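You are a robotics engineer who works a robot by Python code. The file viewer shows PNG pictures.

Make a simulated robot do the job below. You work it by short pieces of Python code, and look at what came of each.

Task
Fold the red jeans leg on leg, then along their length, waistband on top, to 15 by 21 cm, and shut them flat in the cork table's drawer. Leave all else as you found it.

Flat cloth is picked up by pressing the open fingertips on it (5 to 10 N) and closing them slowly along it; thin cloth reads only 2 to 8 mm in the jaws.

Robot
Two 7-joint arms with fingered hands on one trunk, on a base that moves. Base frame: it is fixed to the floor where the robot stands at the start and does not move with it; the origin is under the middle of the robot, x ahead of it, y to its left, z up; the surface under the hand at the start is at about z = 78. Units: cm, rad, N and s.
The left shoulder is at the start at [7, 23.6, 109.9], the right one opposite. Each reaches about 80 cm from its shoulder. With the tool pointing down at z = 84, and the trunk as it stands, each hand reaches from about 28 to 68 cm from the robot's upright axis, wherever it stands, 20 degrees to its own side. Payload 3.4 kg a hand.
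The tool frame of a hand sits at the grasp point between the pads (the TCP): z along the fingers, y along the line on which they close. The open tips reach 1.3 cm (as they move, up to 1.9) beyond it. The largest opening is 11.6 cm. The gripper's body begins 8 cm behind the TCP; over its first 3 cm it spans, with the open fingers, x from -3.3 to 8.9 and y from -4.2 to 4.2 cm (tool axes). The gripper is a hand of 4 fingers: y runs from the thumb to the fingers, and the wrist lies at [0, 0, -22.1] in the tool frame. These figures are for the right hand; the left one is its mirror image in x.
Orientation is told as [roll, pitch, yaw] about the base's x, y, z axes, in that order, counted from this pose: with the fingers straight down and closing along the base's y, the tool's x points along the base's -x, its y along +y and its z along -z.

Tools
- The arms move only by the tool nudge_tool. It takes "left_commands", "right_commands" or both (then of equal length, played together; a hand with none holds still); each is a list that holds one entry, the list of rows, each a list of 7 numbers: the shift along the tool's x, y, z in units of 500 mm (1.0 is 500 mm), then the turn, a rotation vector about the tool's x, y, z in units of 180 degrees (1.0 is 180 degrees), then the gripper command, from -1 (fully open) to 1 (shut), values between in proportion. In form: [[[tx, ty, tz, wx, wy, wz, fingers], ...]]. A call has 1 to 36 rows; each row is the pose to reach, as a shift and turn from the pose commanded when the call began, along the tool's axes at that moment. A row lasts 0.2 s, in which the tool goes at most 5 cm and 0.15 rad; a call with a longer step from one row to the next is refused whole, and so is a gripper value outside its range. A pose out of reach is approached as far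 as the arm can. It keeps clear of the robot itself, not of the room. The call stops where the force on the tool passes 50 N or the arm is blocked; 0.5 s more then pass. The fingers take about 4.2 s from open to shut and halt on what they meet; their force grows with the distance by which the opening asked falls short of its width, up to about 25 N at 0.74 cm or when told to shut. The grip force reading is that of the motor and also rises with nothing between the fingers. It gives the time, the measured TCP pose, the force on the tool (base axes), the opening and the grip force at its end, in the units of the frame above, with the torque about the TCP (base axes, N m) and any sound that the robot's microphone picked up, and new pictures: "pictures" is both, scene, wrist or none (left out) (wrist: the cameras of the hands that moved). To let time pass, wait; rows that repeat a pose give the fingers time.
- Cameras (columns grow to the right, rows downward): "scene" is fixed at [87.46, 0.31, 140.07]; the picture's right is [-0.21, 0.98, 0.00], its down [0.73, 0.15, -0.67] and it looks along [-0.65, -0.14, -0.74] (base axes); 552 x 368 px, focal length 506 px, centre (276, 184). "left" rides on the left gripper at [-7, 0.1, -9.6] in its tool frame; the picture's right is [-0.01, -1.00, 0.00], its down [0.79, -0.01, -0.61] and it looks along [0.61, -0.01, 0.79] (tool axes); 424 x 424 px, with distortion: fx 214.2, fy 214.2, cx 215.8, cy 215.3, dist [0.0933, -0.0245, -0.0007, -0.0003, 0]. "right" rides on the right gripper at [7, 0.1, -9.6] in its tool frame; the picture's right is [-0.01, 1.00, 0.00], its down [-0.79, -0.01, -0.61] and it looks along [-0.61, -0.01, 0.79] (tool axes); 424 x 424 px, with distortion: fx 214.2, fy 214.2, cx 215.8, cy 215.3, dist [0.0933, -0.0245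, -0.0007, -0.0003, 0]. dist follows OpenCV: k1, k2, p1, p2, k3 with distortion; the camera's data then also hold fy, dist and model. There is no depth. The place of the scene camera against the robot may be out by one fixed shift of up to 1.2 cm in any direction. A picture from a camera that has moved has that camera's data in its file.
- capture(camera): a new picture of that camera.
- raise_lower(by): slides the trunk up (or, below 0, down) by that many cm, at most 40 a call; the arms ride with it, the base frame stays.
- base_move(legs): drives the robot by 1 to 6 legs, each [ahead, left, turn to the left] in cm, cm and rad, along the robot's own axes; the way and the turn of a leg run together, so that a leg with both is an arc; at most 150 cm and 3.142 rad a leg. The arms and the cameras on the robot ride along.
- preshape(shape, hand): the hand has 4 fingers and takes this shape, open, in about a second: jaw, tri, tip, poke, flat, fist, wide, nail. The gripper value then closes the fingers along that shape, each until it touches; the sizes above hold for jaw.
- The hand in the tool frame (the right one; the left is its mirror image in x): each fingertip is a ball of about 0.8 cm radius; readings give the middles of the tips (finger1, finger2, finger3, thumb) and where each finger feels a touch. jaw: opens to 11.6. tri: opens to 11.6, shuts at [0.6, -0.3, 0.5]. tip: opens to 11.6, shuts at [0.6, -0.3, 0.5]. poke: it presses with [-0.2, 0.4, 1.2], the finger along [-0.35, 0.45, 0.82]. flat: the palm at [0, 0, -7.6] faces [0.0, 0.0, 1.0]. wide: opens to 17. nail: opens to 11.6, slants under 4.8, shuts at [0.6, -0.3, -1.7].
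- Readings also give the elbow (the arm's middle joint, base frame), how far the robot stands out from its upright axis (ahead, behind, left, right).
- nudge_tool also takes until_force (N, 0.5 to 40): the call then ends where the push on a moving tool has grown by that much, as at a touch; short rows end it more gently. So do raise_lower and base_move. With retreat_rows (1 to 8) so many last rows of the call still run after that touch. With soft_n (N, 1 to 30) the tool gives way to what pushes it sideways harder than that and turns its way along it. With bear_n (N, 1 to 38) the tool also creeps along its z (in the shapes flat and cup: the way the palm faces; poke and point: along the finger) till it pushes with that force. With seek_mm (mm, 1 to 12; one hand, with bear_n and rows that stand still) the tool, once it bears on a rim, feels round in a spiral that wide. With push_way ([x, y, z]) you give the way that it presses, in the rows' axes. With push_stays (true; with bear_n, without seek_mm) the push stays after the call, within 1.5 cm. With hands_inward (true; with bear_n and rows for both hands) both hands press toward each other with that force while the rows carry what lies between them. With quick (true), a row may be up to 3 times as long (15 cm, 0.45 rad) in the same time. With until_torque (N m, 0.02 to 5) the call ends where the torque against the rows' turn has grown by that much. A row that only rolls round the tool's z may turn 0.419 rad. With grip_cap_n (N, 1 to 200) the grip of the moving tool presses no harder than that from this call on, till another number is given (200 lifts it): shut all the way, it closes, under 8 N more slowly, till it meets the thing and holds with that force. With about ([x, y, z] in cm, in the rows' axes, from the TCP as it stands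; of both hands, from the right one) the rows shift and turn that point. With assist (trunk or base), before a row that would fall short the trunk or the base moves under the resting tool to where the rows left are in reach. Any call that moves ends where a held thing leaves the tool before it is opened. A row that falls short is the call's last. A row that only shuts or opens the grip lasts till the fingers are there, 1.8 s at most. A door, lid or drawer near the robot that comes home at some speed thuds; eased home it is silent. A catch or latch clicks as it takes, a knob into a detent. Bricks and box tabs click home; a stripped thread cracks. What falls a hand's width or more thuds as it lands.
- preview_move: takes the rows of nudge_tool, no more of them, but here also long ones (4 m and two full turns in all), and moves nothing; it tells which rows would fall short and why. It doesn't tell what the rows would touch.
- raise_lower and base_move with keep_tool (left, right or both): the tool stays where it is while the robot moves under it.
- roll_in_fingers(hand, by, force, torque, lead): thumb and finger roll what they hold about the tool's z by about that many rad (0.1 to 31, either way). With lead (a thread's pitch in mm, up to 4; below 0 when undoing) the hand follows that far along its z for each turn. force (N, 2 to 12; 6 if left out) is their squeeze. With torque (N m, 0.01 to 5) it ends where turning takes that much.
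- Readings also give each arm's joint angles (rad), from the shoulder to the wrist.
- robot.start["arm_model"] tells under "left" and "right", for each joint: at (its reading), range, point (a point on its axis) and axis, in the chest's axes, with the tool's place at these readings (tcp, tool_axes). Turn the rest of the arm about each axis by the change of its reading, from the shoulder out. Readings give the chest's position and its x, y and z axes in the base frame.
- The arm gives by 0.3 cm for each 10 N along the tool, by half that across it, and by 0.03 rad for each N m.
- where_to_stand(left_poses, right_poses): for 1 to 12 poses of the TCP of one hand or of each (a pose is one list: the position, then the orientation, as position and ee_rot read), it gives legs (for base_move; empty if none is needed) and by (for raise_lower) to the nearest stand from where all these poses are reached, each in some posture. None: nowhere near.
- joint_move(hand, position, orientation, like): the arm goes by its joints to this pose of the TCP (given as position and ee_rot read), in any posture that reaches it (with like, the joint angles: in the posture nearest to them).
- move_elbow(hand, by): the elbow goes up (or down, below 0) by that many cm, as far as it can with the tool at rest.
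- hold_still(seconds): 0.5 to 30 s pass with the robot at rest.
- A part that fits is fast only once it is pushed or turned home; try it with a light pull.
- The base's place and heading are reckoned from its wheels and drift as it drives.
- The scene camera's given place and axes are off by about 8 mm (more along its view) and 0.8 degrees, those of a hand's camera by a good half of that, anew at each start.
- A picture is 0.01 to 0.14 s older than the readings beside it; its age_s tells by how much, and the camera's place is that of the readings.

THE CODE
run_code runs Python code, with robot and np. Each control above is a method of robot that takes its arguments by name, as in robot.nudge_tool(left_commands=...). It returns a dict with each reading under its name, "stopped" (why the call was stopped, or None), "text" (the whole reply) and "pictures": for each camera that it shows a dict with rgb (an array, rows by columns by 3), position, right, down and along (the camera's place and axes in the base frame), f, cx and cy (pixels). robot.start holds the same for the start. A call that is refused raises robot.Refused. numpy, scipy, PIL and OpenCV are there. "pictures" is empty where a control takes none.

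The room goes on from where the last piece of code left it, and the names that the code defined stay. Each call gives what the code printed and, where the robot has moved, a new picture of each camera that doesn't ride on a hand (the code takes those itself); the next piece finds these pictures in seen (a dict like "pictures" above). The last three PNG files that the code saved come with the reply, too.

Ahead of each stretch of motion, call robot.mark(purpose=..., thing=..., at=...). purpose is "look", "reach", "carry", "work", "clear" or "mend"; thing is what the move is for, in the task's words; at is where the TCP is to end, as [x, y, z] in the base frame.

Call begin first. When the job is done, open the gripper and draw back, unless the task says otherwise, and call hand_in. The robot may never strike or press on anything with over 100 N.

Request:
begin()

```text
The code runs in /workdir/runs/start0.
time_s: 0.0
left_position: [49.01, 13.46, 91.96]
left_ee_rot: [0.002, 0.0, 0.0]
left_contact_force: [0.0, 0.0, 0.0]
left_moment: [0.0, 0.0, 0.0]
left_finger_gap: 11.6
left_finger_force: 0.0
left_shape: jaw
left_fingertips: [[-1.78, 6.54, 0.5], [1.88, 6.67, 0.55], [1.85, -6.53, 0.52], [-1.89, -6.56, 0.57]]
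left_joint angles: [1.593, 0.644, -1.468, 1.665, -1.545, 1.684, -0.548]
left_elbow: [30.6, 37.8, 110.7]
right_position: [48.51, -29.81, 97.96]
right_ee_rot: [0.0, 0.002, 0.0]
right_contact_force: [0.0, 0.0, 0.0]
right_moment: [0.0, 0.0, 0.0]
right_finger_gap: 11.6
right_finger_force: 0.0
right_shape: jaw
right_fingertips: [[1.92, 6.63, 0.47], [-1.91, 6.57, 0.6], [-1.86, -6.63, 0.47], [1.94, -6.53, 0.5]]
right_joint angles: [1.95, 1.028, -1.737, 1.677, -1.363, 1.707, 2.217]
right_elbow: [22.5, -45.6, 115.5]
trunk travel left (down, up): [-60.5, 33.5]
robot x, y, heading: [-0.21, -0.23, -0.002]
stands out: [59.0, 26.0, 44.0, 52.0]
chest position: [0.33, -0.06, 109.85]
chest axes: [[1.0, 0.0, -0.003], [0.0, 1.0, 0.0006], [0.003, -0.0006, 1.0]]
at 0 s; pictures: scene
```

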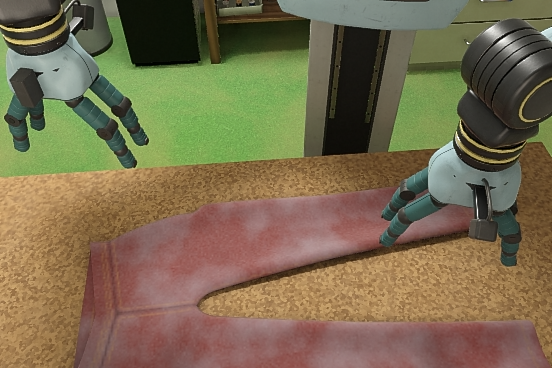

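```python
from PIL import Image
import cv2
print(robot.start.keys())
def save(p,name,scale=2):
    im=Image.fromarray(p['rgb']); im=im.resize((im.width*scale,im.height*scale),Image.LANCZOS); im.save(name)
P={}
for c in ['scene','left','right']:
    r=robot.capture(camera=c)
    print(r.keys())
    P[c]=r['pictures'][c]
    print(c,{k:v for k,v in P[c].items() if k!='rgb'})
    save(P[c],c+'.png')
print(robot.start['arm_model'])
```

```text
dict_keys(['stopped', 'text', 'time_s', 'left_position', 'left_ee_rot', 'left_contact_force', 'left_moment', 'left_finger_gap', 'left_finger_force', 'left_shape', 'left_fingertips', 'left_joint angles', 'left_elbow', 'right_position', 'right_ee_rot', 'right_contact_force', 'right_moment', 'right_finger_gap', 'right_finger_force', 'right_shape', 'right_fingertips', 'right_joint angles', 'right_elbow', 'trunk travel left (down, up)', 'robot x, y, heading', 'stands out', 'chest position', 'chest axes', 'pictures', 'arm_model'])
dict_keys(['stopped', 'text', 'taken', 'pictures'])
scene {'position': array([ 87.46,   0.31, 140.07]), 'right': array([-0.2066,  0.9784,  0.    ]), 'down': array([ 0.7286,  0.1538, -0.6675]), 'along': array([-0.6531, -0.1379, -0.7446]), 'f': 505.5, 'cx': 276.0, 'cy': 184.0, 'age_s': 0.044}
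dict_keys(['stopped', 'text', 'taken', 'pictures'])
left {'position': array([ 55.98,  13.57, 101.47]), 'right': array([ 0.0095, -1.    , -0.0012]), 'down': array([-0.7947, -0.0083,  0.607 ]), 'along': array([-0.607 , -0.0048, -0.7947]), 'f': 214.2, 'cx': 215.8, 'cy': 215.3, 'fy': 214.2, 'dist': array([ 0.0933, -0.0245, -0.0007, -0.0003,  0.    ]), 'model': 'radial', 'age_s': 0.037}
dict_keys(['stopped', 'text', 'taken', 'pictures'])
right {'position': array([ 41.6 , -29.82, 107.54]), 'right': array([8.e-03, 1.e+00, 4.e-04]), 'down': array([ 0.7952, -0.0066,  0.6062]), 'along': array([ 0.6063, -0.0045, -0.7952]), 'f': 214.2, 'cx': 215.8, 'cy': 215.3, 'fy': 214.2, 'dist': array([ 0.0933, -0.0245, -0.0007, -0.0003,  0.    ]), 'model': 'radial', 'age_s': 0.051}
{'left': {'at': [1.59349, 0.6442, -1.4673, 1.66592, -1.54374, 1.68494, -0.54716], 'range': [[-1.15192, 2.96706], [-0.40143, 2.56563], [-2.56563, 2.56563], [0.03491, 2.51327], [-2.86234, 2.86234], [-2.00713, 2.00713], [-3.00197, 3.00197]], 'point': [[6.67, 16.98, 0.02], [6.67, 23.67, 0.02], [13.23, 28.6, 0.18], [30.24, 37.82, 0.91], [37.69, 31.07, 2.13], [48.34, 13.56, 4.54], [48.37, 13.56, -0.96]], 'axis': [[0.0, -1.0, 0.0006], [-0.0257, 0.0006, 0.9997], [-0.7993, -0.6006, -0.0202], [0.0876, -0.0832, -0.9927], [-0.5159, 0.8487, -0.1166], [0.8542, 0.5199, 0.0046], [-0.0054, -0.0001, 1.0]], 'slides': [False, False, False, False, False, False, False], 'tcp': [48.46, 13.56, -17.6], 'tool_axes': [[-1.0, 0.0004, -0.0054], [0.0004, 1.0, 0.0001], [0.0054, 0.0001, -1.0]]}, 'right': {'at': [1.94901, 1.02835, -1.7373, 1.67656, -1.36258, 1.70676, 2.21709], 'range': [[-1.15192, 2.96706], [-0.40143, 2.56563], [-2.56563, 2.56563], [0.03491, 2.51327], [-2.86234, 2.86234], [-2.00713, 2.00713], [-3.00197, 3.00197]], 'point': [[6.67, -16.86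, 0.04], [6.67, -23.55, 0.04], [10.6, -30.57, 1.62], [22.2, -45.51, 5.77], [31.5, -42.0, 7.71], [47.81, -29.68, 10.58], [47.84, -29.69, 5.08]], 'axis': [[0.0, -1.0, 0.0006], [0.372, -0.0005, -0.9282], [0.4792, -0.8563, 0.1926], [-0.2352, 0.0861, 0.9681], [0.7902, 0.5968, 0.1389], [-0.6023, 0.7983, -0.0037], [0.0049, -0.0009, -1.0]], 'slides': [False, False, False, False, False, False, False], 'tcp': [47.92, -29.7, -11.56], 'tool_axes': [[-1.0, -0.0001, -0.0049], [0.0, 1.0, -0.0009], [0.0049, -0.0009, -1.0]]}}
at 0 s; pictures: scene.png, left.png, right.png
```

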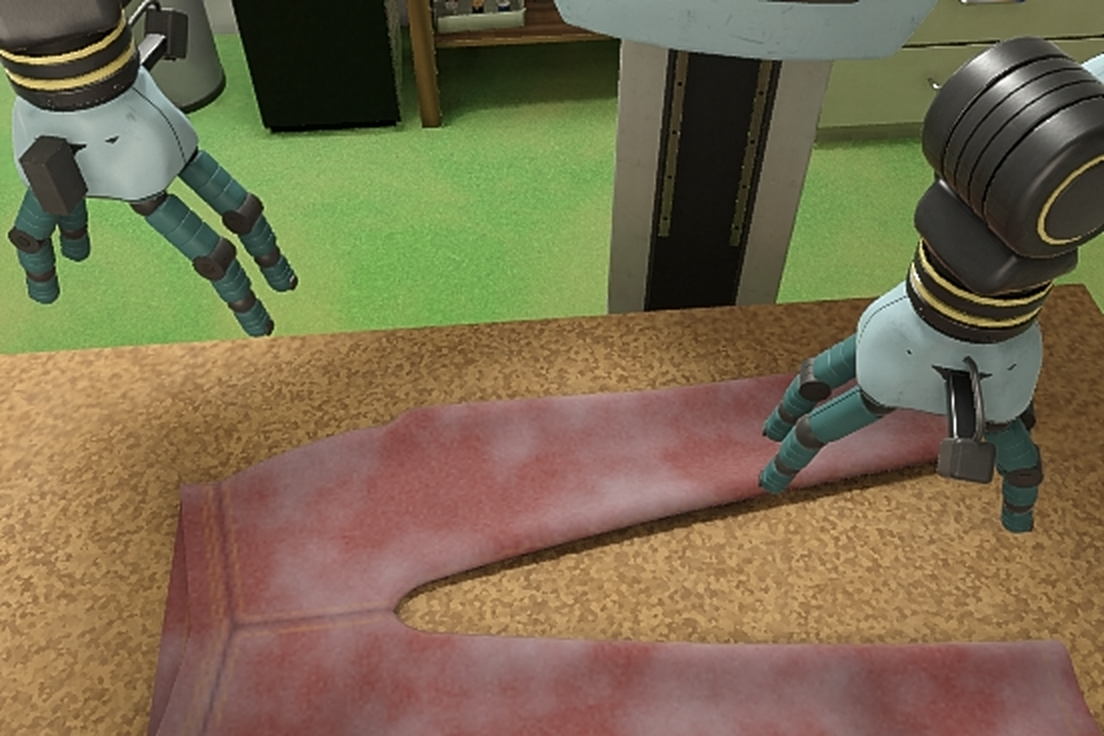

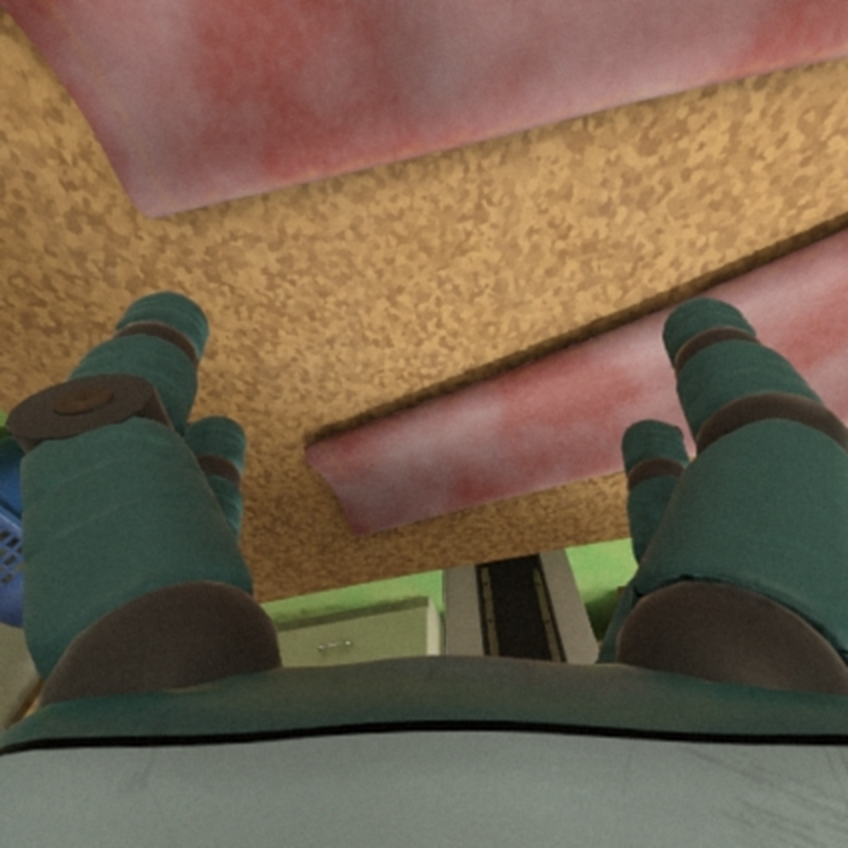

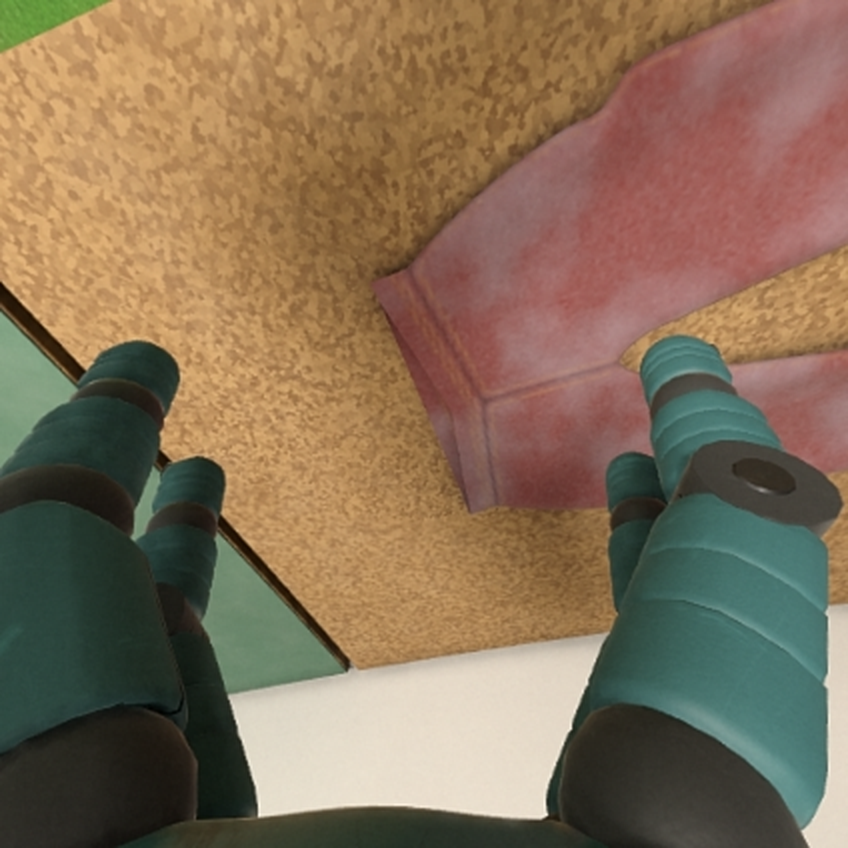

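```python
from scipy.spatial.transform import Rotation as Rot
from PIL import ImageDraw
def proj(p,X):
    X=np.asarray(X,float); d=X-p['position']
    x=d@p['right']; y=d@p['down']; z=d@p['along']
    x=x/z;y=y/z
    if 'dist' in p:
        k1,k2,p1,p2,k3=p['dist']; r2=x*x+y*y
        g=1+k1*r2+k2*r2**2+k3*r2**3
        xd=x*g+2*p1*x*y+p2*(r2+2*x*x); yd=y*g+p1*(r2+2*y*y)+2*p2*x*y
        bad=r2>2.6
        x=np.where(bad,-99,xd);y=yd
    u=x*p['f']+p['cx']; v=y*p.get('fy',p['f'])+p['cy']
    u=np.where(z>0,u,-999)
    return np.stack([u,v],-1)
def ray(p,u,v):
    x=(u-p['cx'])/p['f']; y=(v-p['cy'])/p.get('fy',p['f'])
    if 'dist' in p:
        K=np.array([[p['f'],0,p['cx']],[0,p['fy'],p['cy']],[0,0,1]])
        x,y=cv2.undistortPointsIter(np.array([[[u,v]]],float),K,np.array(p['dist']),None,None,(3,100,1e-8))[0,0]
    d=x*p['right']+y*p['down']+p['along']
    return d/np.linalg.norm(d)
def hit(p,u,v,z=78):
    d=ray(p,u,v); t=(z-p['position'][2])/d[2]
    return p['position']+t*d
def tri(obs):
    A=np.zeros((3,3));b=np.zeros(3)
    for p,u,v in obs:
        d=ray(p,u,v); M=np.eye(3)-np.outer(d,d); A+=M; b+=M@p['position']
    X=np.linalg.solve(A,b)
    return X,[np.linalg.norm(np.cross(X-p['position'],ray(p,u,v))) for p,u,v in obs]
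def ortho(p,z=78,xr=(10,90),yr=(-60,45),s=9,grid=5):
    # picture: up=+x, left=+y
    xs=np.arange(xr[1],xr[0],-1/s); ys=np.arange(yr[1],yr[0],-1/s)
    Y,X=np.meshgrid(ys,xs)
    uv=proj(p,np.stack([X,Y,np.full_like(X,z)],-1)).astype(np.float32)
    im=cv2.remap(p['rgb'],uv[...,0],uv[...,1],cv2.INTER_CUBIC)
    im=Image.fromarray(im); d=ImageDraw.Draw(im,'RGBA')
    if grid:
      for x in range(int(np.ceil(xr[0]/grid)*grid),int(xr[1])+1,grid):
        r=(xr[1]-x)*s; d.line([(0,r),(im.width,r)],fill=(255,255,255,70)); d.text((2,r),str(x),fill=(255,255,0,255))
      for y in range(int(np.ceil(yr[0]/grid)*grid),int(yr[1])+1,grid):
        c=(yr[1]-y)*s; d.line([(c,0),(c,im.height)],fill=(255,255,255,70)); d.text((c+1,2),str(y),fill=(255,255,0,255))
    return im
for c in P: ortho(P[c],xr=(5,95),yr=(-70,50)).save('o_'+c+'.png')
```

```text
at 0 s; pictures: o_scene.png, o_left.png, o_right.png
```

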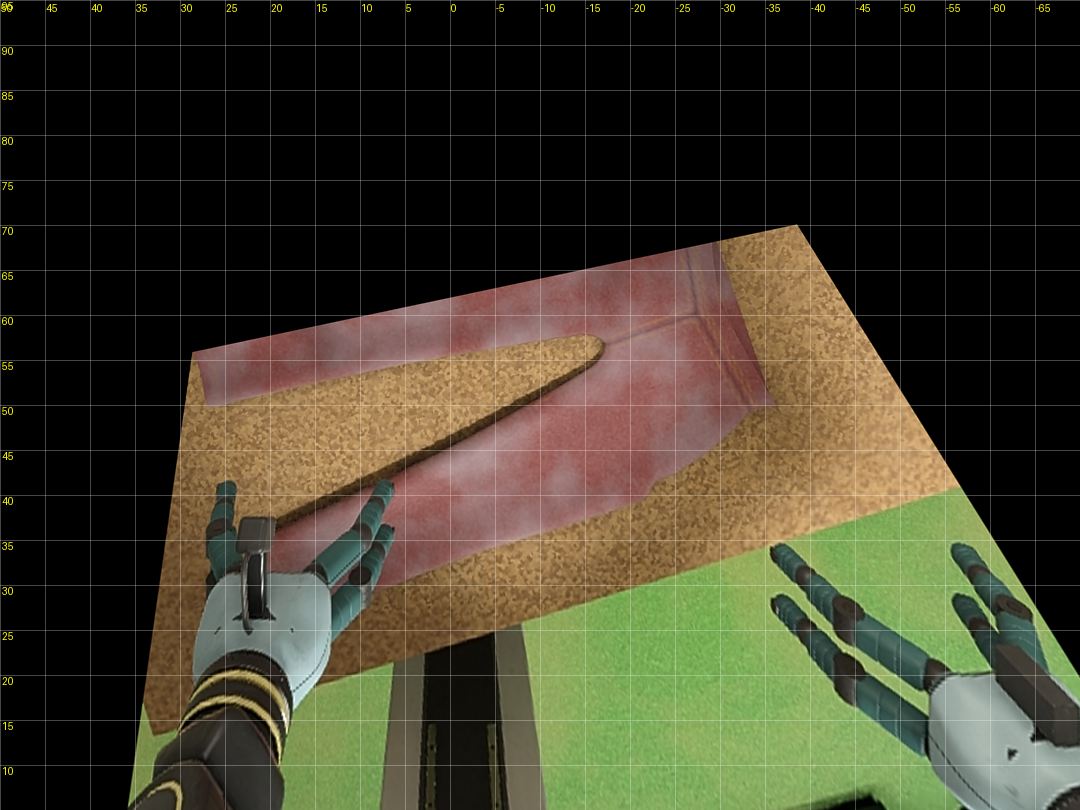

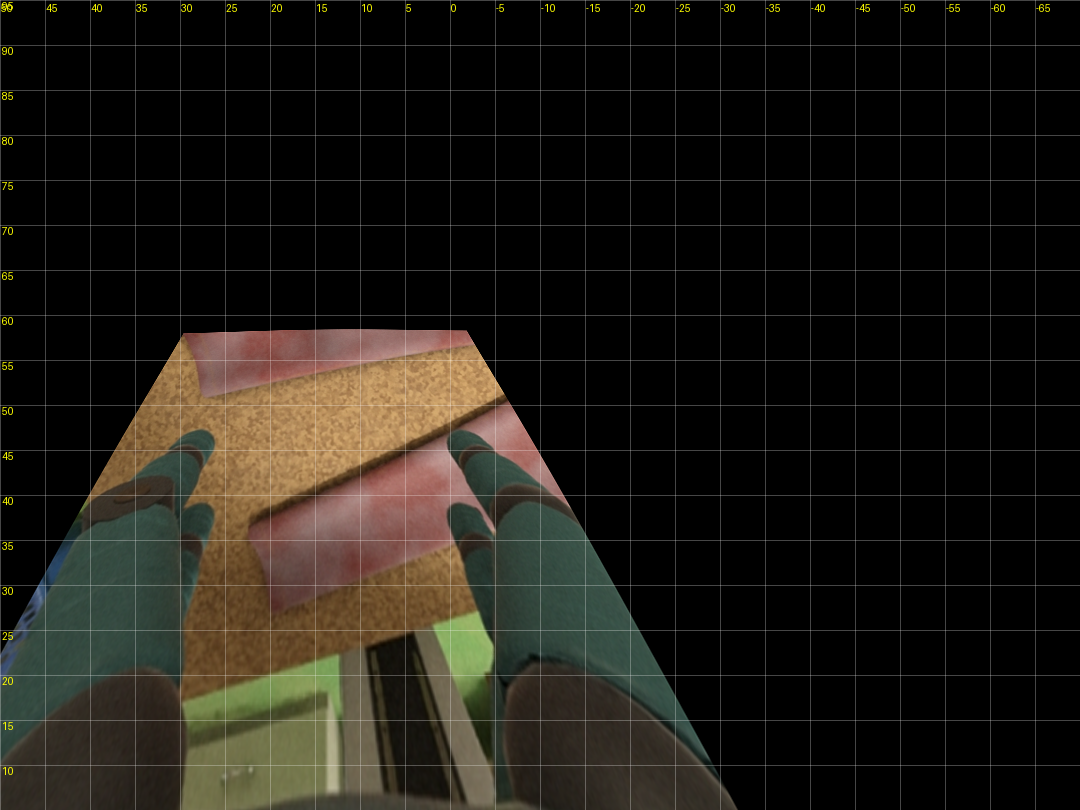

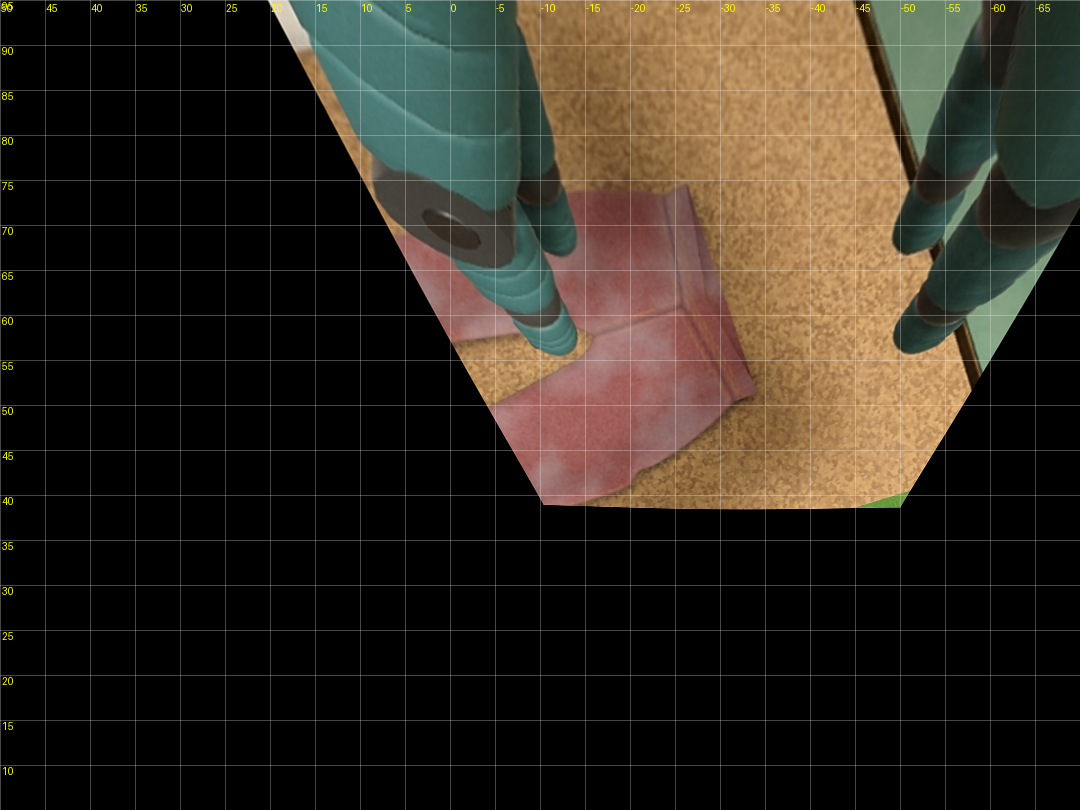

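```python
def crop(p,box,scale,name):
    rgb=p['rgb'] if isinstance(p,dict) else p
    im=Image.fromarray(rgb).crop(box); im=im.resize((im.width*scale,im.height*scale),Image.BICUBIC)
    d=ImageDraw.Draw(im,'RGBA')
    for u in range((box[0]//20+1)*20,box[2],20):
        d.line([((u-box[0]+.5)*scale,0),((u-box[0]+.5)*scale,8)],fill=(255,255,0,255)); d.text(((u-box[0])*scale,10),str(u),fill=(255,255,0,255))
    for v in range((box[1]//20+1)*20,box[3],20):
        d.line([(0,(v-box[1]+.5)*scale),(8,(v-box[1]+.5)*scale)],fill=(255,255,0,255)); d.text((10,(v-box[1])*scale),str(v),fill=(255,255,0,255))
    im.save(name)
def avg(c,n=6):
    ps=[robot.capture(camera=c)['pictures'][c] for i in range(n)]
    p=dict(ps[-1]); p['rgb']=np.mean([q['rgb'] for q in ps],0).round().astype(np.uint8); return p
for c in P: P[c]=avg(c)
P0=dict(P)
crop(P['scene'],(50,170,300,368),4,'a.png')
crop(P['right'],(160,0,424,290),4,'b.png')
crop(P['left'],(40,40,320,330),4,'c.png')
```

```text
at 0 s; pictures: a.png, b.png, c.png
```

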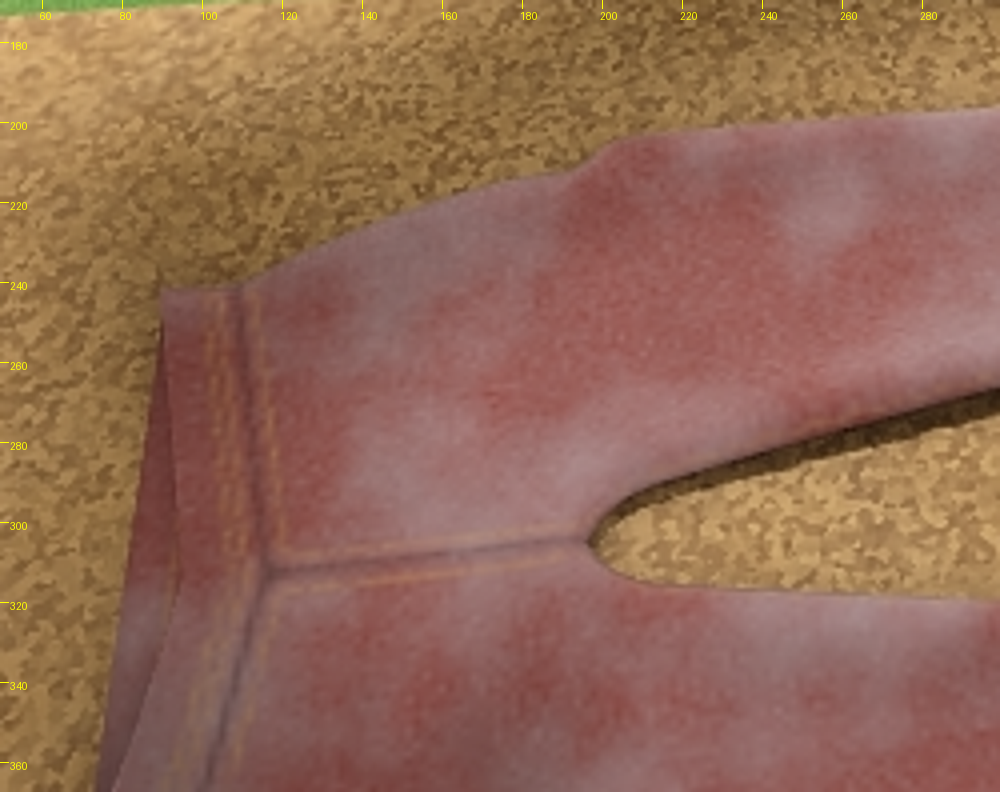

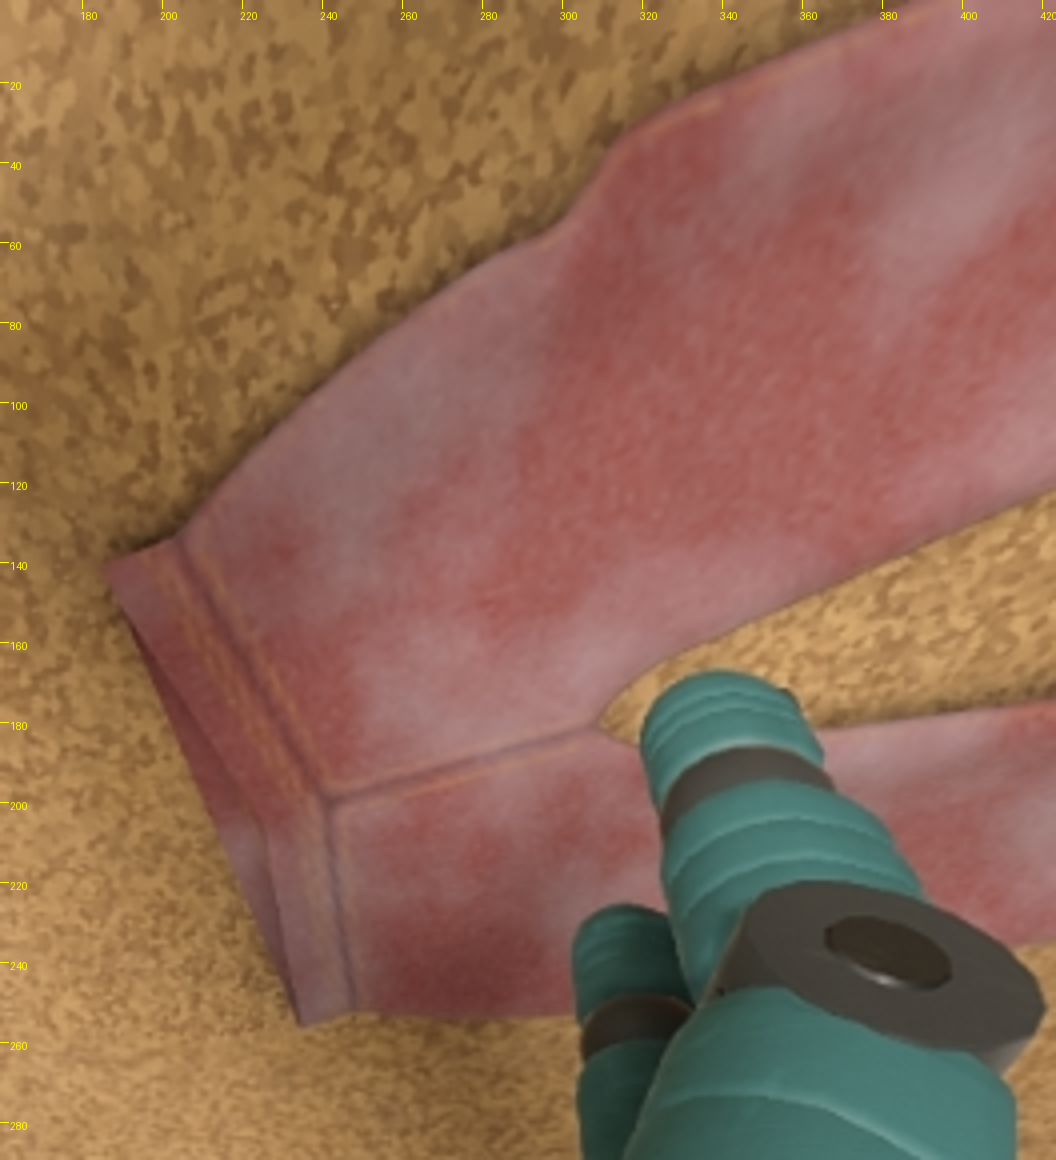

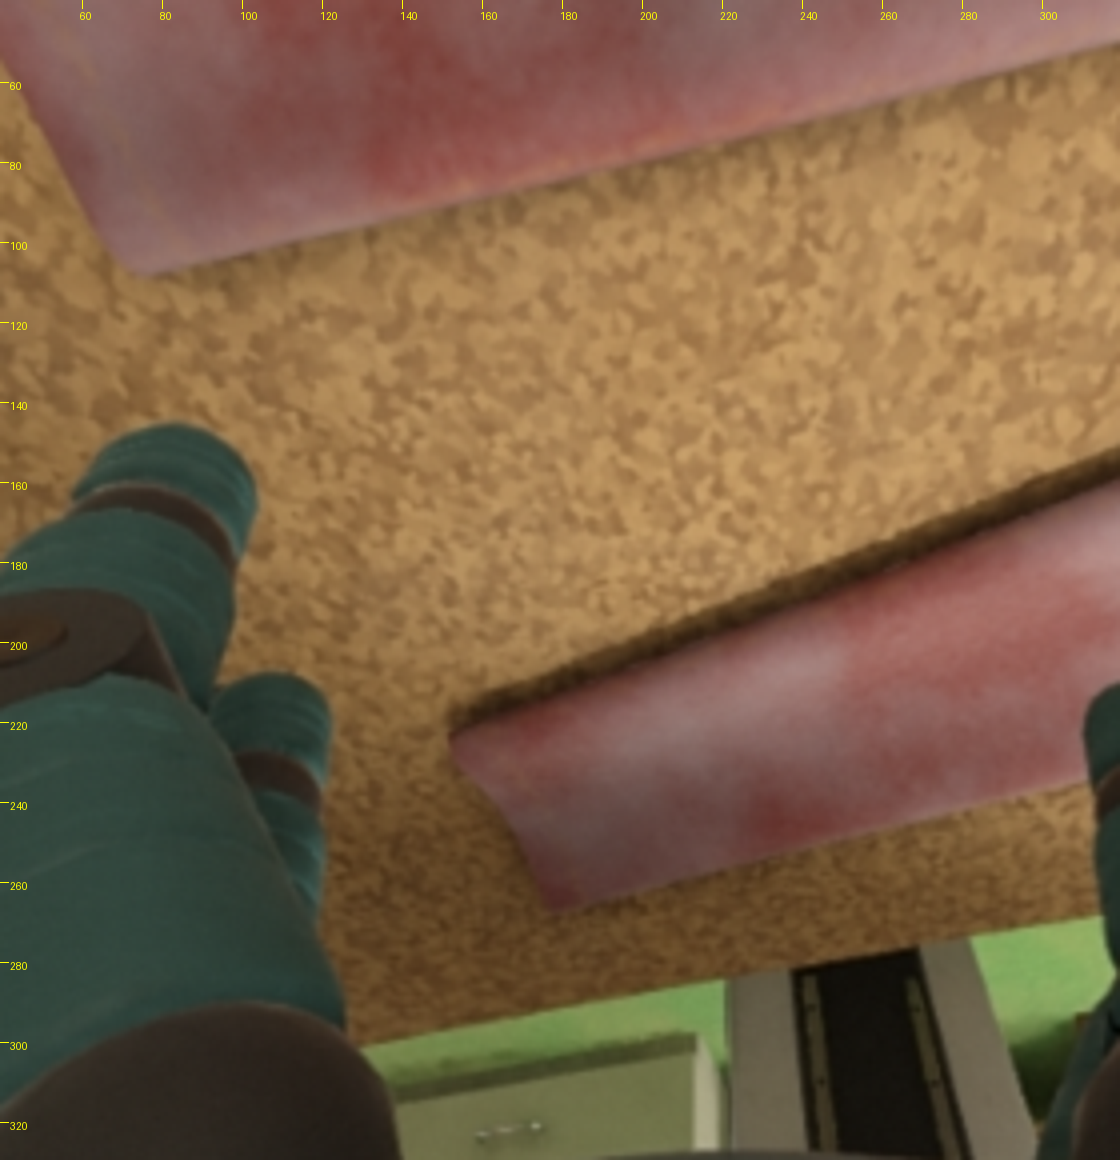

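```python
S,L,Rr=P['scene'],P['left'],P['right']
print('waist near',tri([(S,89.5,241.5),(Rr,185,141)]))
print('band/fly',tri([(S,115,312),(Rr,241,199.5)]))
print('crotch',tri([(S,196.5,305),(Rr,308.5,180.5)]))
print('bump',tri([(S,202,204),(Rr,314,34)]))
print('far hem in',tri([(S,531,320),(L,74,108)]))
for z in (78,79):
  print(z)
  for n,p,u,v in [('waistN',Rr,185,141),('waistF',Rr,234,256),('fly',Rr,241,199.5),('crotch',Rr,308.5,180.5),('bump',Rr,314,34),('hipF',Rr,300,253),('legF',Rr,422,235),('hemFi',L,74,108),('hemNi',L,151.5,224),('hemNo',L,177,267),('edge',L,135,300),('edge',L,310,269),('edgeS',S,0,177),('edgeS',S,542,142),('edgeR',Rr,0,27),('wall',Rr,177,333),('wall',Rr,302,316),('side',Rr,0,141)]:
    print(n,hit(p,u,v,z).round(1))
crop(P['scene'],(300,120,552,368),4,'a.png')
```

```text
waist near (array([ 51.08219879, -34.35279206,  79.9082446 ]), [np.float64(0.6162797042521353), np.float64(0.6162797042521434)])
band/fly (array([ 60.42355489, -26.48048703,  79.24313917]), [np.float64(0.5731333450259651), np.float64(0.5731333450259606)])
crotch (array([ 57.1805648 , -16.63157884,  79.09431544]), [np.float64(0.31501256471528516), np.float64(0.3150125647152846)])
bump (array([ 41.25611027, -20.82324007,  80.38364348]), [np.float64(0.2560565056212104), np.float64(0.25605650562120746)])
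far hem in (array([51.45819783, 25.72806882, 80.70661877]), [np.float64(0.08310295380161146), np.float64(0.0831029538016031)])
78
waistN [ 51.4 -34.1  78. ]
waistF [ 74.5 -26.4  78. ]
fly [ 60.9 -25.8  78. ]
crotch [ 57.6 -15.9  78. ]
bump [ 41.  -19.8  78. ]
hipF [ 73.6 -13.5  78. ]
legF [68.8  6.1 78. ]
hemFi [50.9 27.2 78. ]
hemNi [36.4 22.5 78. ]
hemNo [27.1 19.8 78. ]
edge [17.5 28.7 78. ]
edge [27.  -2.3 78. ]
edgeS [ 41.  -56.6  78. ]
edgeS [13.4 33.1 78. ]
edgeR [ 40.6 -51.1  78. ]
wall [106.3 -41.4  78. ]
wall [97.1 -8.  78. ]
side [ 51.8 -57.9  78. ]
79
waistN [ 51.1 -33.9  79. ]
waistF [ 73.4 -26.5  79. ]
fly [ 60.2 -26.   79. ]
crotch [ 57.1 -16.3  79. ]
bump [ 41.1 -20.2  79. ]
hipF [ 72.5 -14.   79. ]
legF [67.9  4.9 79. ]
hemFi [51.1 26.6 79. ]
hemNi [37.2 22.1 79. ]
hemNo [28.3 19.6 79. ]
edge [19.2 28.  79. ]
edge [28.2 -1.7 79. ]
edgeS [ 41.8 -55.7  79. ]
edgeS [14.6 32.6 79. ]
edgeR [ 40.6 -50.4  79. ]
wall [104.1 -41.   79. ]
wall [95.2 -8.7 79. ]
side [ 51.4 -57.   79. ]
at 0 s; pictures: a.png
```

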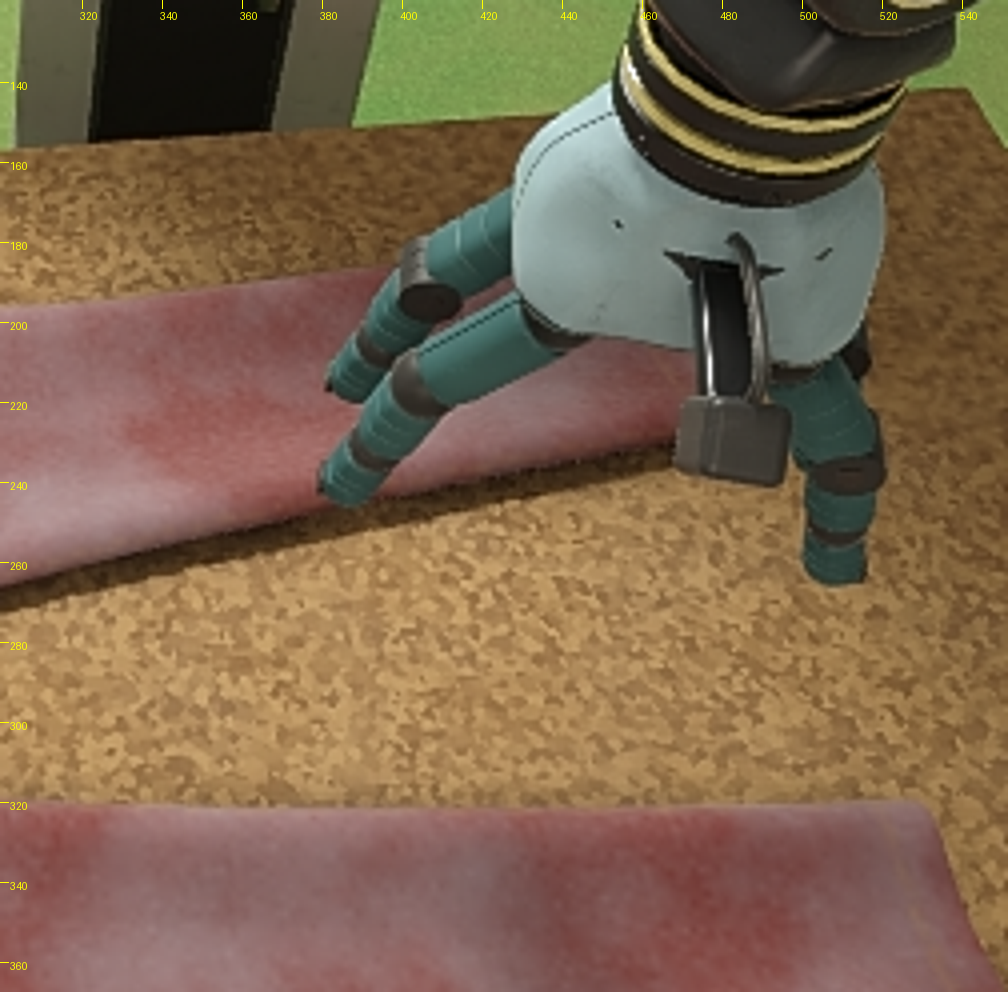

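```python
TH=0.298
U=np.array([np.cos(TH),np.sin(TH),0]);V=np.array([-np.sin(TH),np.cos(TH),0]);Z=np.array([0,0,1.])
def W(u,v,z): return u*U+v*V+z*Z
def T(X): X=np.asarray(X,float); return np.array([X@U,X@V,X[2]])
R0=np.diag([-1.,1,-1])
def Rm(e): return Rot.from_euler('xyz',e).as_matrix()@R0
def Em(R): return Rot.from_matrix(R@R0.T).as_euler('xyz')
state=dict(robot.start)
def upd(r,show=True):
    for k,v in r.items():
        if k not in('pictures',): state[k]=v
    if show:
        print('t',r.get('time_s'),'stopped:',r.get('stopped'))
        for h in('left','right'):
            if h+'_position' in r:
                print(' ',h,'T',T(r[h+'_position']).round(2),'rot',r[h+'_ee_rot'],'F',r[h+'_contact_force'],'gap',r[h+'_finger_gap'],'gf',r[h+'_finger_force'])
    return r
robot.mark(purpose='reach',thing='red jeans',at=list(W(62,-44,90)))
r=upd(robot.base_move(legs=[[10,-16.5,TH]]))
print(r['text'])
```

```text
t 2.3 stopped: None
  left T [56.2  -2.77 91.97] rot [0.002, 0.002, 0.316] F [1.0, 0.0, -1.6] gap 11.6 gf 0.1
  right T [ 56.45 -46.02  98.02] rot [0.0, 0.002, 0.316] F [0.1, 0.4, 0.0] gap 11.6 gf 0.1
time_s: 2.3
left_position: [54.54, 13.85, 91.97]
left_ee_rot: [0.002, 0.002, 0.316]
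left_contact_force: [1.0, 0.0, -1.6]
left_moment: [0.0, 0.16, 0.0]
left_finger_gap: 11.6
left_finger_force: 0.1
left_shape: jaw
left_fingertips: [[-1.78, 6.54, 0.5], [1.88, 6.67, 0.55], [1.85, -6.53, 0.52], [-1.89, -6.56, 0.57]]
left_joint angles: [1.593, 0.642, -1.468, 1.665, -1.543, 1.686, -0.548]
left_elbow: [29.5, 31.2, 110.7]
right_position: [67.47, -27.42, 98.02]
right_ee_rot: [0.0, 0.002, 0.316]
right_contact_force: [0.1, 0.4, 0.0]
right_moment: [-0.05, 0.02, -0.01]
right_finger_gap: 11.6
right_finger_force: 0.1
right_shape: jaw
right_fingertips: [[1.92, 6.63, 0.47], [-1.91, 6.57, 0.6], [-1.86, -6.63, 0.47], [1.94, -6.53, 0.5]]
right_joint angles: [1.95, 1.028, -1.737, 1.676, -1.361, 1.709, 2.217]
right_elbow: [47.8, -50.5, 115.5]
trunk travel left (down, up): [-60.5, 33.5]
robot x, y, heading: [12.22, -14.2, 0.312]
stands out: [59.0, 26.0, 44.0, 52.0]
chest position: [12.45, -14.13, 109.85]
chest axes: [[0.9505, 0.3108, -0.0026], [-0.3108, 0.9505, 0.0003], [0.0026, 0.0005, 1.0]]
at 2 s; pictures: scene
```

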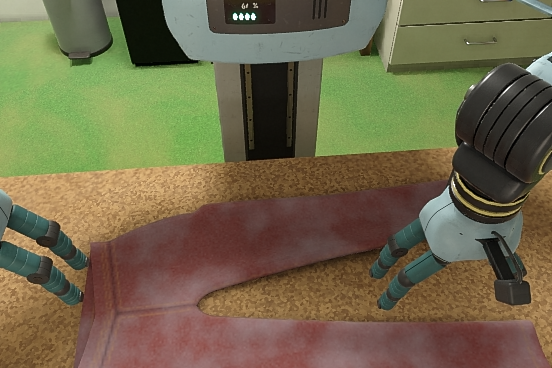

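```python
def orthoT(p,z=78,ur=(15,85),vr=(-65,30),s=11,grid=5,raw=False):
    us=np.arange(ur[1],ur[0],-1/s); vs=np.arange(vr[1],vr[0],-1/s)
    Vv,Uu=np.meshgrid(vs,us)
    X=Uu[...,None]*U+Vv[...,None]*V+z*Z
    uv=proj(p,X).astype(np.float32)
    im=cv2.remap(p['rgb'],uv[...,0],uv[...,1],cv2.INTER_CUBIC)
    if raw: return im
    im=Image.fromarray(im); d=ImageDraw.Draw(im,'RGBA')
    if grid:
      for x in range(int(np.ceil(ur[0]/grid)*grid),int(ur[1])+1,grid):
        r=(ur[1]-x)*s; d.line([(0,r),(im.width,r)],fill=(255,255,255,60)); d.text((2,r),str(x),fill=(255,255,0,255))
      for y in range(int(np.ceil(vr[0]/grid)*grid),int(vr[1])+1,grid):
        c=(vr[1]-y)*s; d.line([(c,0),(c,im.height)],fill=(255,255,255,60)); d.text((c+1,2),str(y),fill=(255,255,0,255))
    return im
for c in P: P[c]=avg(c)
P1=dict(P)
for c in P: orthoT(P[c],z=79).save('o_'+c+'.png')
print(T([12.22,-14.2,0]))
```

```text
[  7.51216405 -17.16204508   0.        ]
at 2 s; pictures: o_scene.png, o_left.png, o_right.png
```

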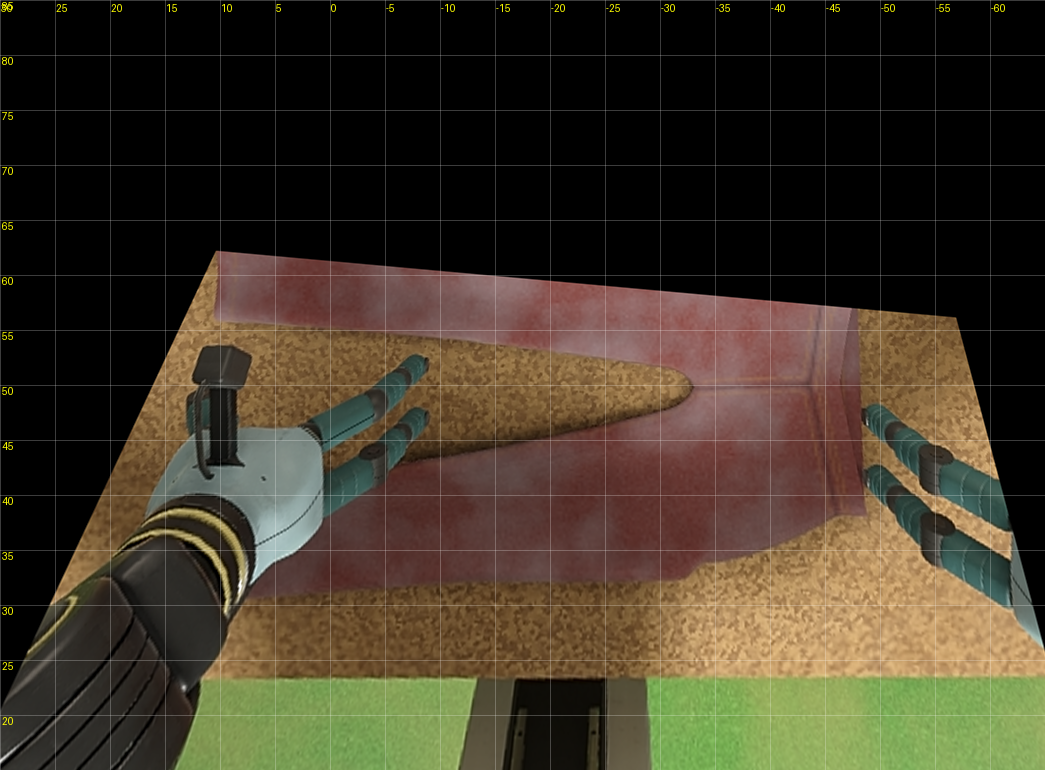

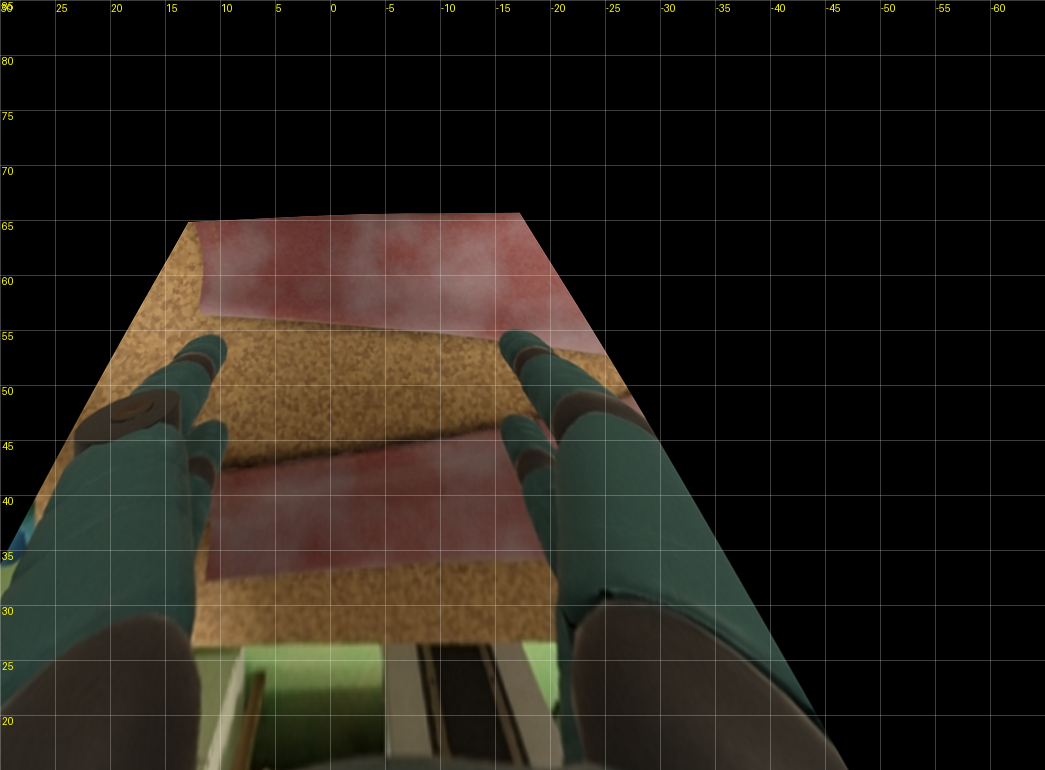

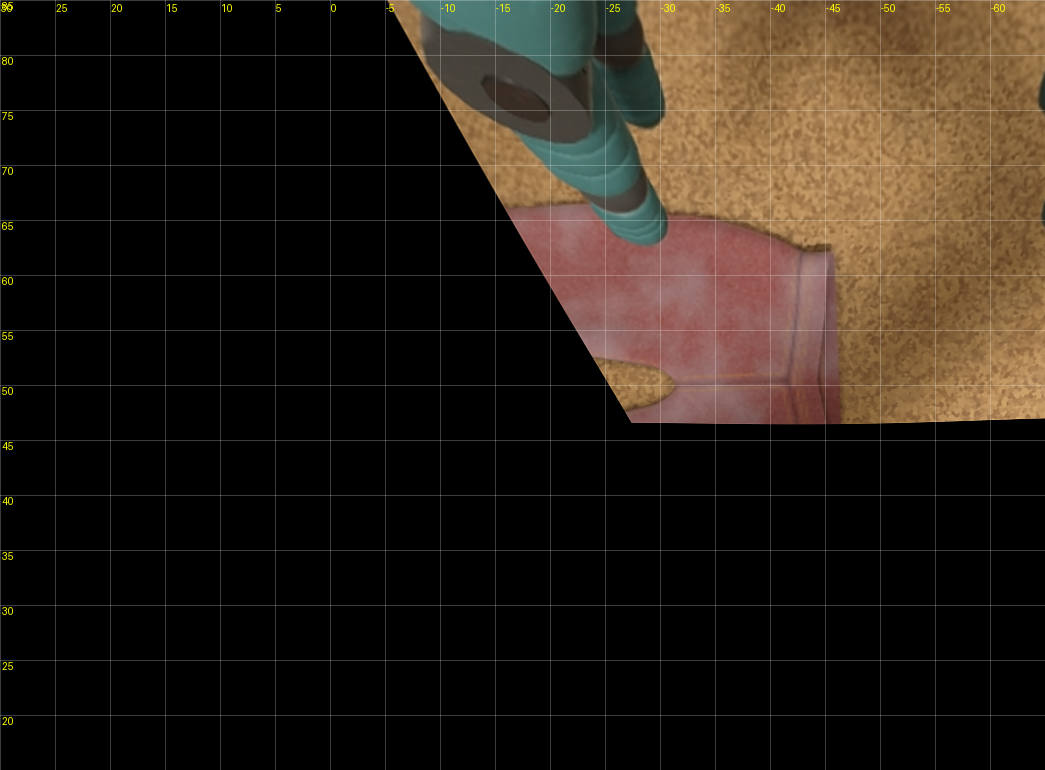

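```python
def RT(yaw=0,tilt=0,side=0):
    # yaw about z in the table frame; then tilt: fingers lean toward +u ; side: fingers lean toward +v
    return Rot.from_rotvec(side*U).as_matrix()@Rot.from_rotvec(-tilt*V).as_matrix()@Rm([0,0,TH+yaw])
def cur(h): return np.array(state[h+'_position'],float),Rm(state[h+'_ee_rot'])
def gc(g): return float(np.clip(1-2*g/11.6,-1,1))
def rows(h,poses,ref=None):
    p0,Ra=ref or cur(h); out=[]
    for p,R,g in poses:
        out.append(list(Ra.T@(np.asarray(p)-p0)/50)+list(Rot.from_matrix(Ra.T@R).as_rotvec()/np.pi)+[gc(g)])
    return [[[float(x) for x in r] for r in out]]
def ease(t): return t*t*(3-2*t)*0.6+0.4*t
def line(a,b,n,ez=True):
    (p0,Ra,g0),(p1,Rb,g1)=a,b; rv=Rot.from_matrix(Ra.T@Rb).as_rotvec(); o=[]
    for i in range(1,n+1):
        s=ease(i/n) if ez else i/n
        o.append((np.asarray(p0)*(1-s)+np.asarray(p1)*s,Ra@Rot.from_rotvec(rv*s).as_matrix(),g1))
    return o
G={'left':11.6,'right':11.6}
def now(h): return cur(h)+(G[h],)
def go(left=None,right=None,show=True,**kw):
    a={}
    if left is not None: a['left_commands']=rows('left',left)
    if right is not None: a['right_commands']=rows('right',right)
    r=robot.nudge_tool(**a,**kw)
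    if left is not None: G['left']=left[-1][2]
    if right is not None: G['right']=right[-1][2]
    return upd(r,show)
def prev(left=None,right=None):
    a={}
    if left is not None: a['left_commands']=rows('left',left)
    if right is not None: a['right_commands']=rows('right',right)
    r=robot.preview_move(**a); print(r['text']); return r
H=np.pi/2
print(RT(H,0.5)[:,2]@U)
for tl in (0.4,0.8):
  r=prev(left=[(W(64.5,7.5,89),RT(H),5),(W(64.5,7.5,79),RT(H),5),(W(58,7.5,90),RT(H,.2),0),(W(50,7.5,93),RT(H,tl/2),0),(W(42,7.5,90),RT(H,tl*.8),0),(W(35,7.5,82),RT(H,tl),0),(W(31,7.5,86),RT(H,tl),0)],
       right=[(W(61.5,-42.5,89),RT(H),5),(W(61.5,-42.5,79),RT(H),5),(W(57,-42.5,88),RT(H,.2),0),(W(50,-42.5,90),RT(H,tl/2),0),(W(43,-42.5,88),RT(H,tl*.8),0),(W(39,-42.5,82),RT(H,tl),0),(W(35,-42.5,86),RT(H,tl),0)])
```

```text
0.479425538604203
left hand would fall short: row 5, 6, 7 (row 5: joint 4 at its end (1 is at the shoulder); short by 2.0 cm and 0.035 rad; the last pose is in reach with the trunk moved by 20.0 cm; with assist the robot looks for a place from which the rows are in reach)
right hand would fall short: row 5, 6, 7 (row 5: joint 4 at its end (1 is at the shoulder); short by 1.8 cm and 0.035 rad; the last pose is in reach with the trunk moved by 20.0 cm; with assist the robot looks for a place from which the rows are in reach)
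left fingertips at the last pose, as now bent (base frame): [[21.2, 16.4, 82.9], [22.3, 12.7, 82.9], [33.9, 16.3, 88.1], [32.8, 19.9, 88.1]]
right fingertips at the last pose, as now bent (base frame): [[40.8, -33.9, 83.0], [39.7, -30.2, 83.0], [51.3, -26.7, 88.1], [52.4, -30.3, 88.1]]
left hand would fall short: row 5, 6, 7 (row 5: joint 4 at its end (1 is at the shoulder); short by 6.0 cm and 0.192 rad; the last pose is in reach with the trunk moved by 15.0 cm; with assist the robot looks for a place from which the rows are in reach)
right hand would fall short: row 5, 6, 7 (row 5: joint 4 at its end (1 is at the shoulder); short by 5.5 cm and 0.192 rad; the last pose is in reach with the trunk moved by 15.0 cm; with assist the robot looks for a place from which the rows are in reach)
left fingertips at the last pose, as now bent (base frame): [[22.8, 16.9, 80.9], [23.9, 13.2, 80.9], [32.7, 15.9, 90.4], [31.5, 19.6, 90.4]]
right fingertips at the last pose, as now bent (base frame): [[42.4, -33.4, 80.9], [41.3, -29.8, 80.9], [50.1, -27.1, 90.4], [51.2, -30.7, 90.4]]
at 2 s; pictures: scene
```

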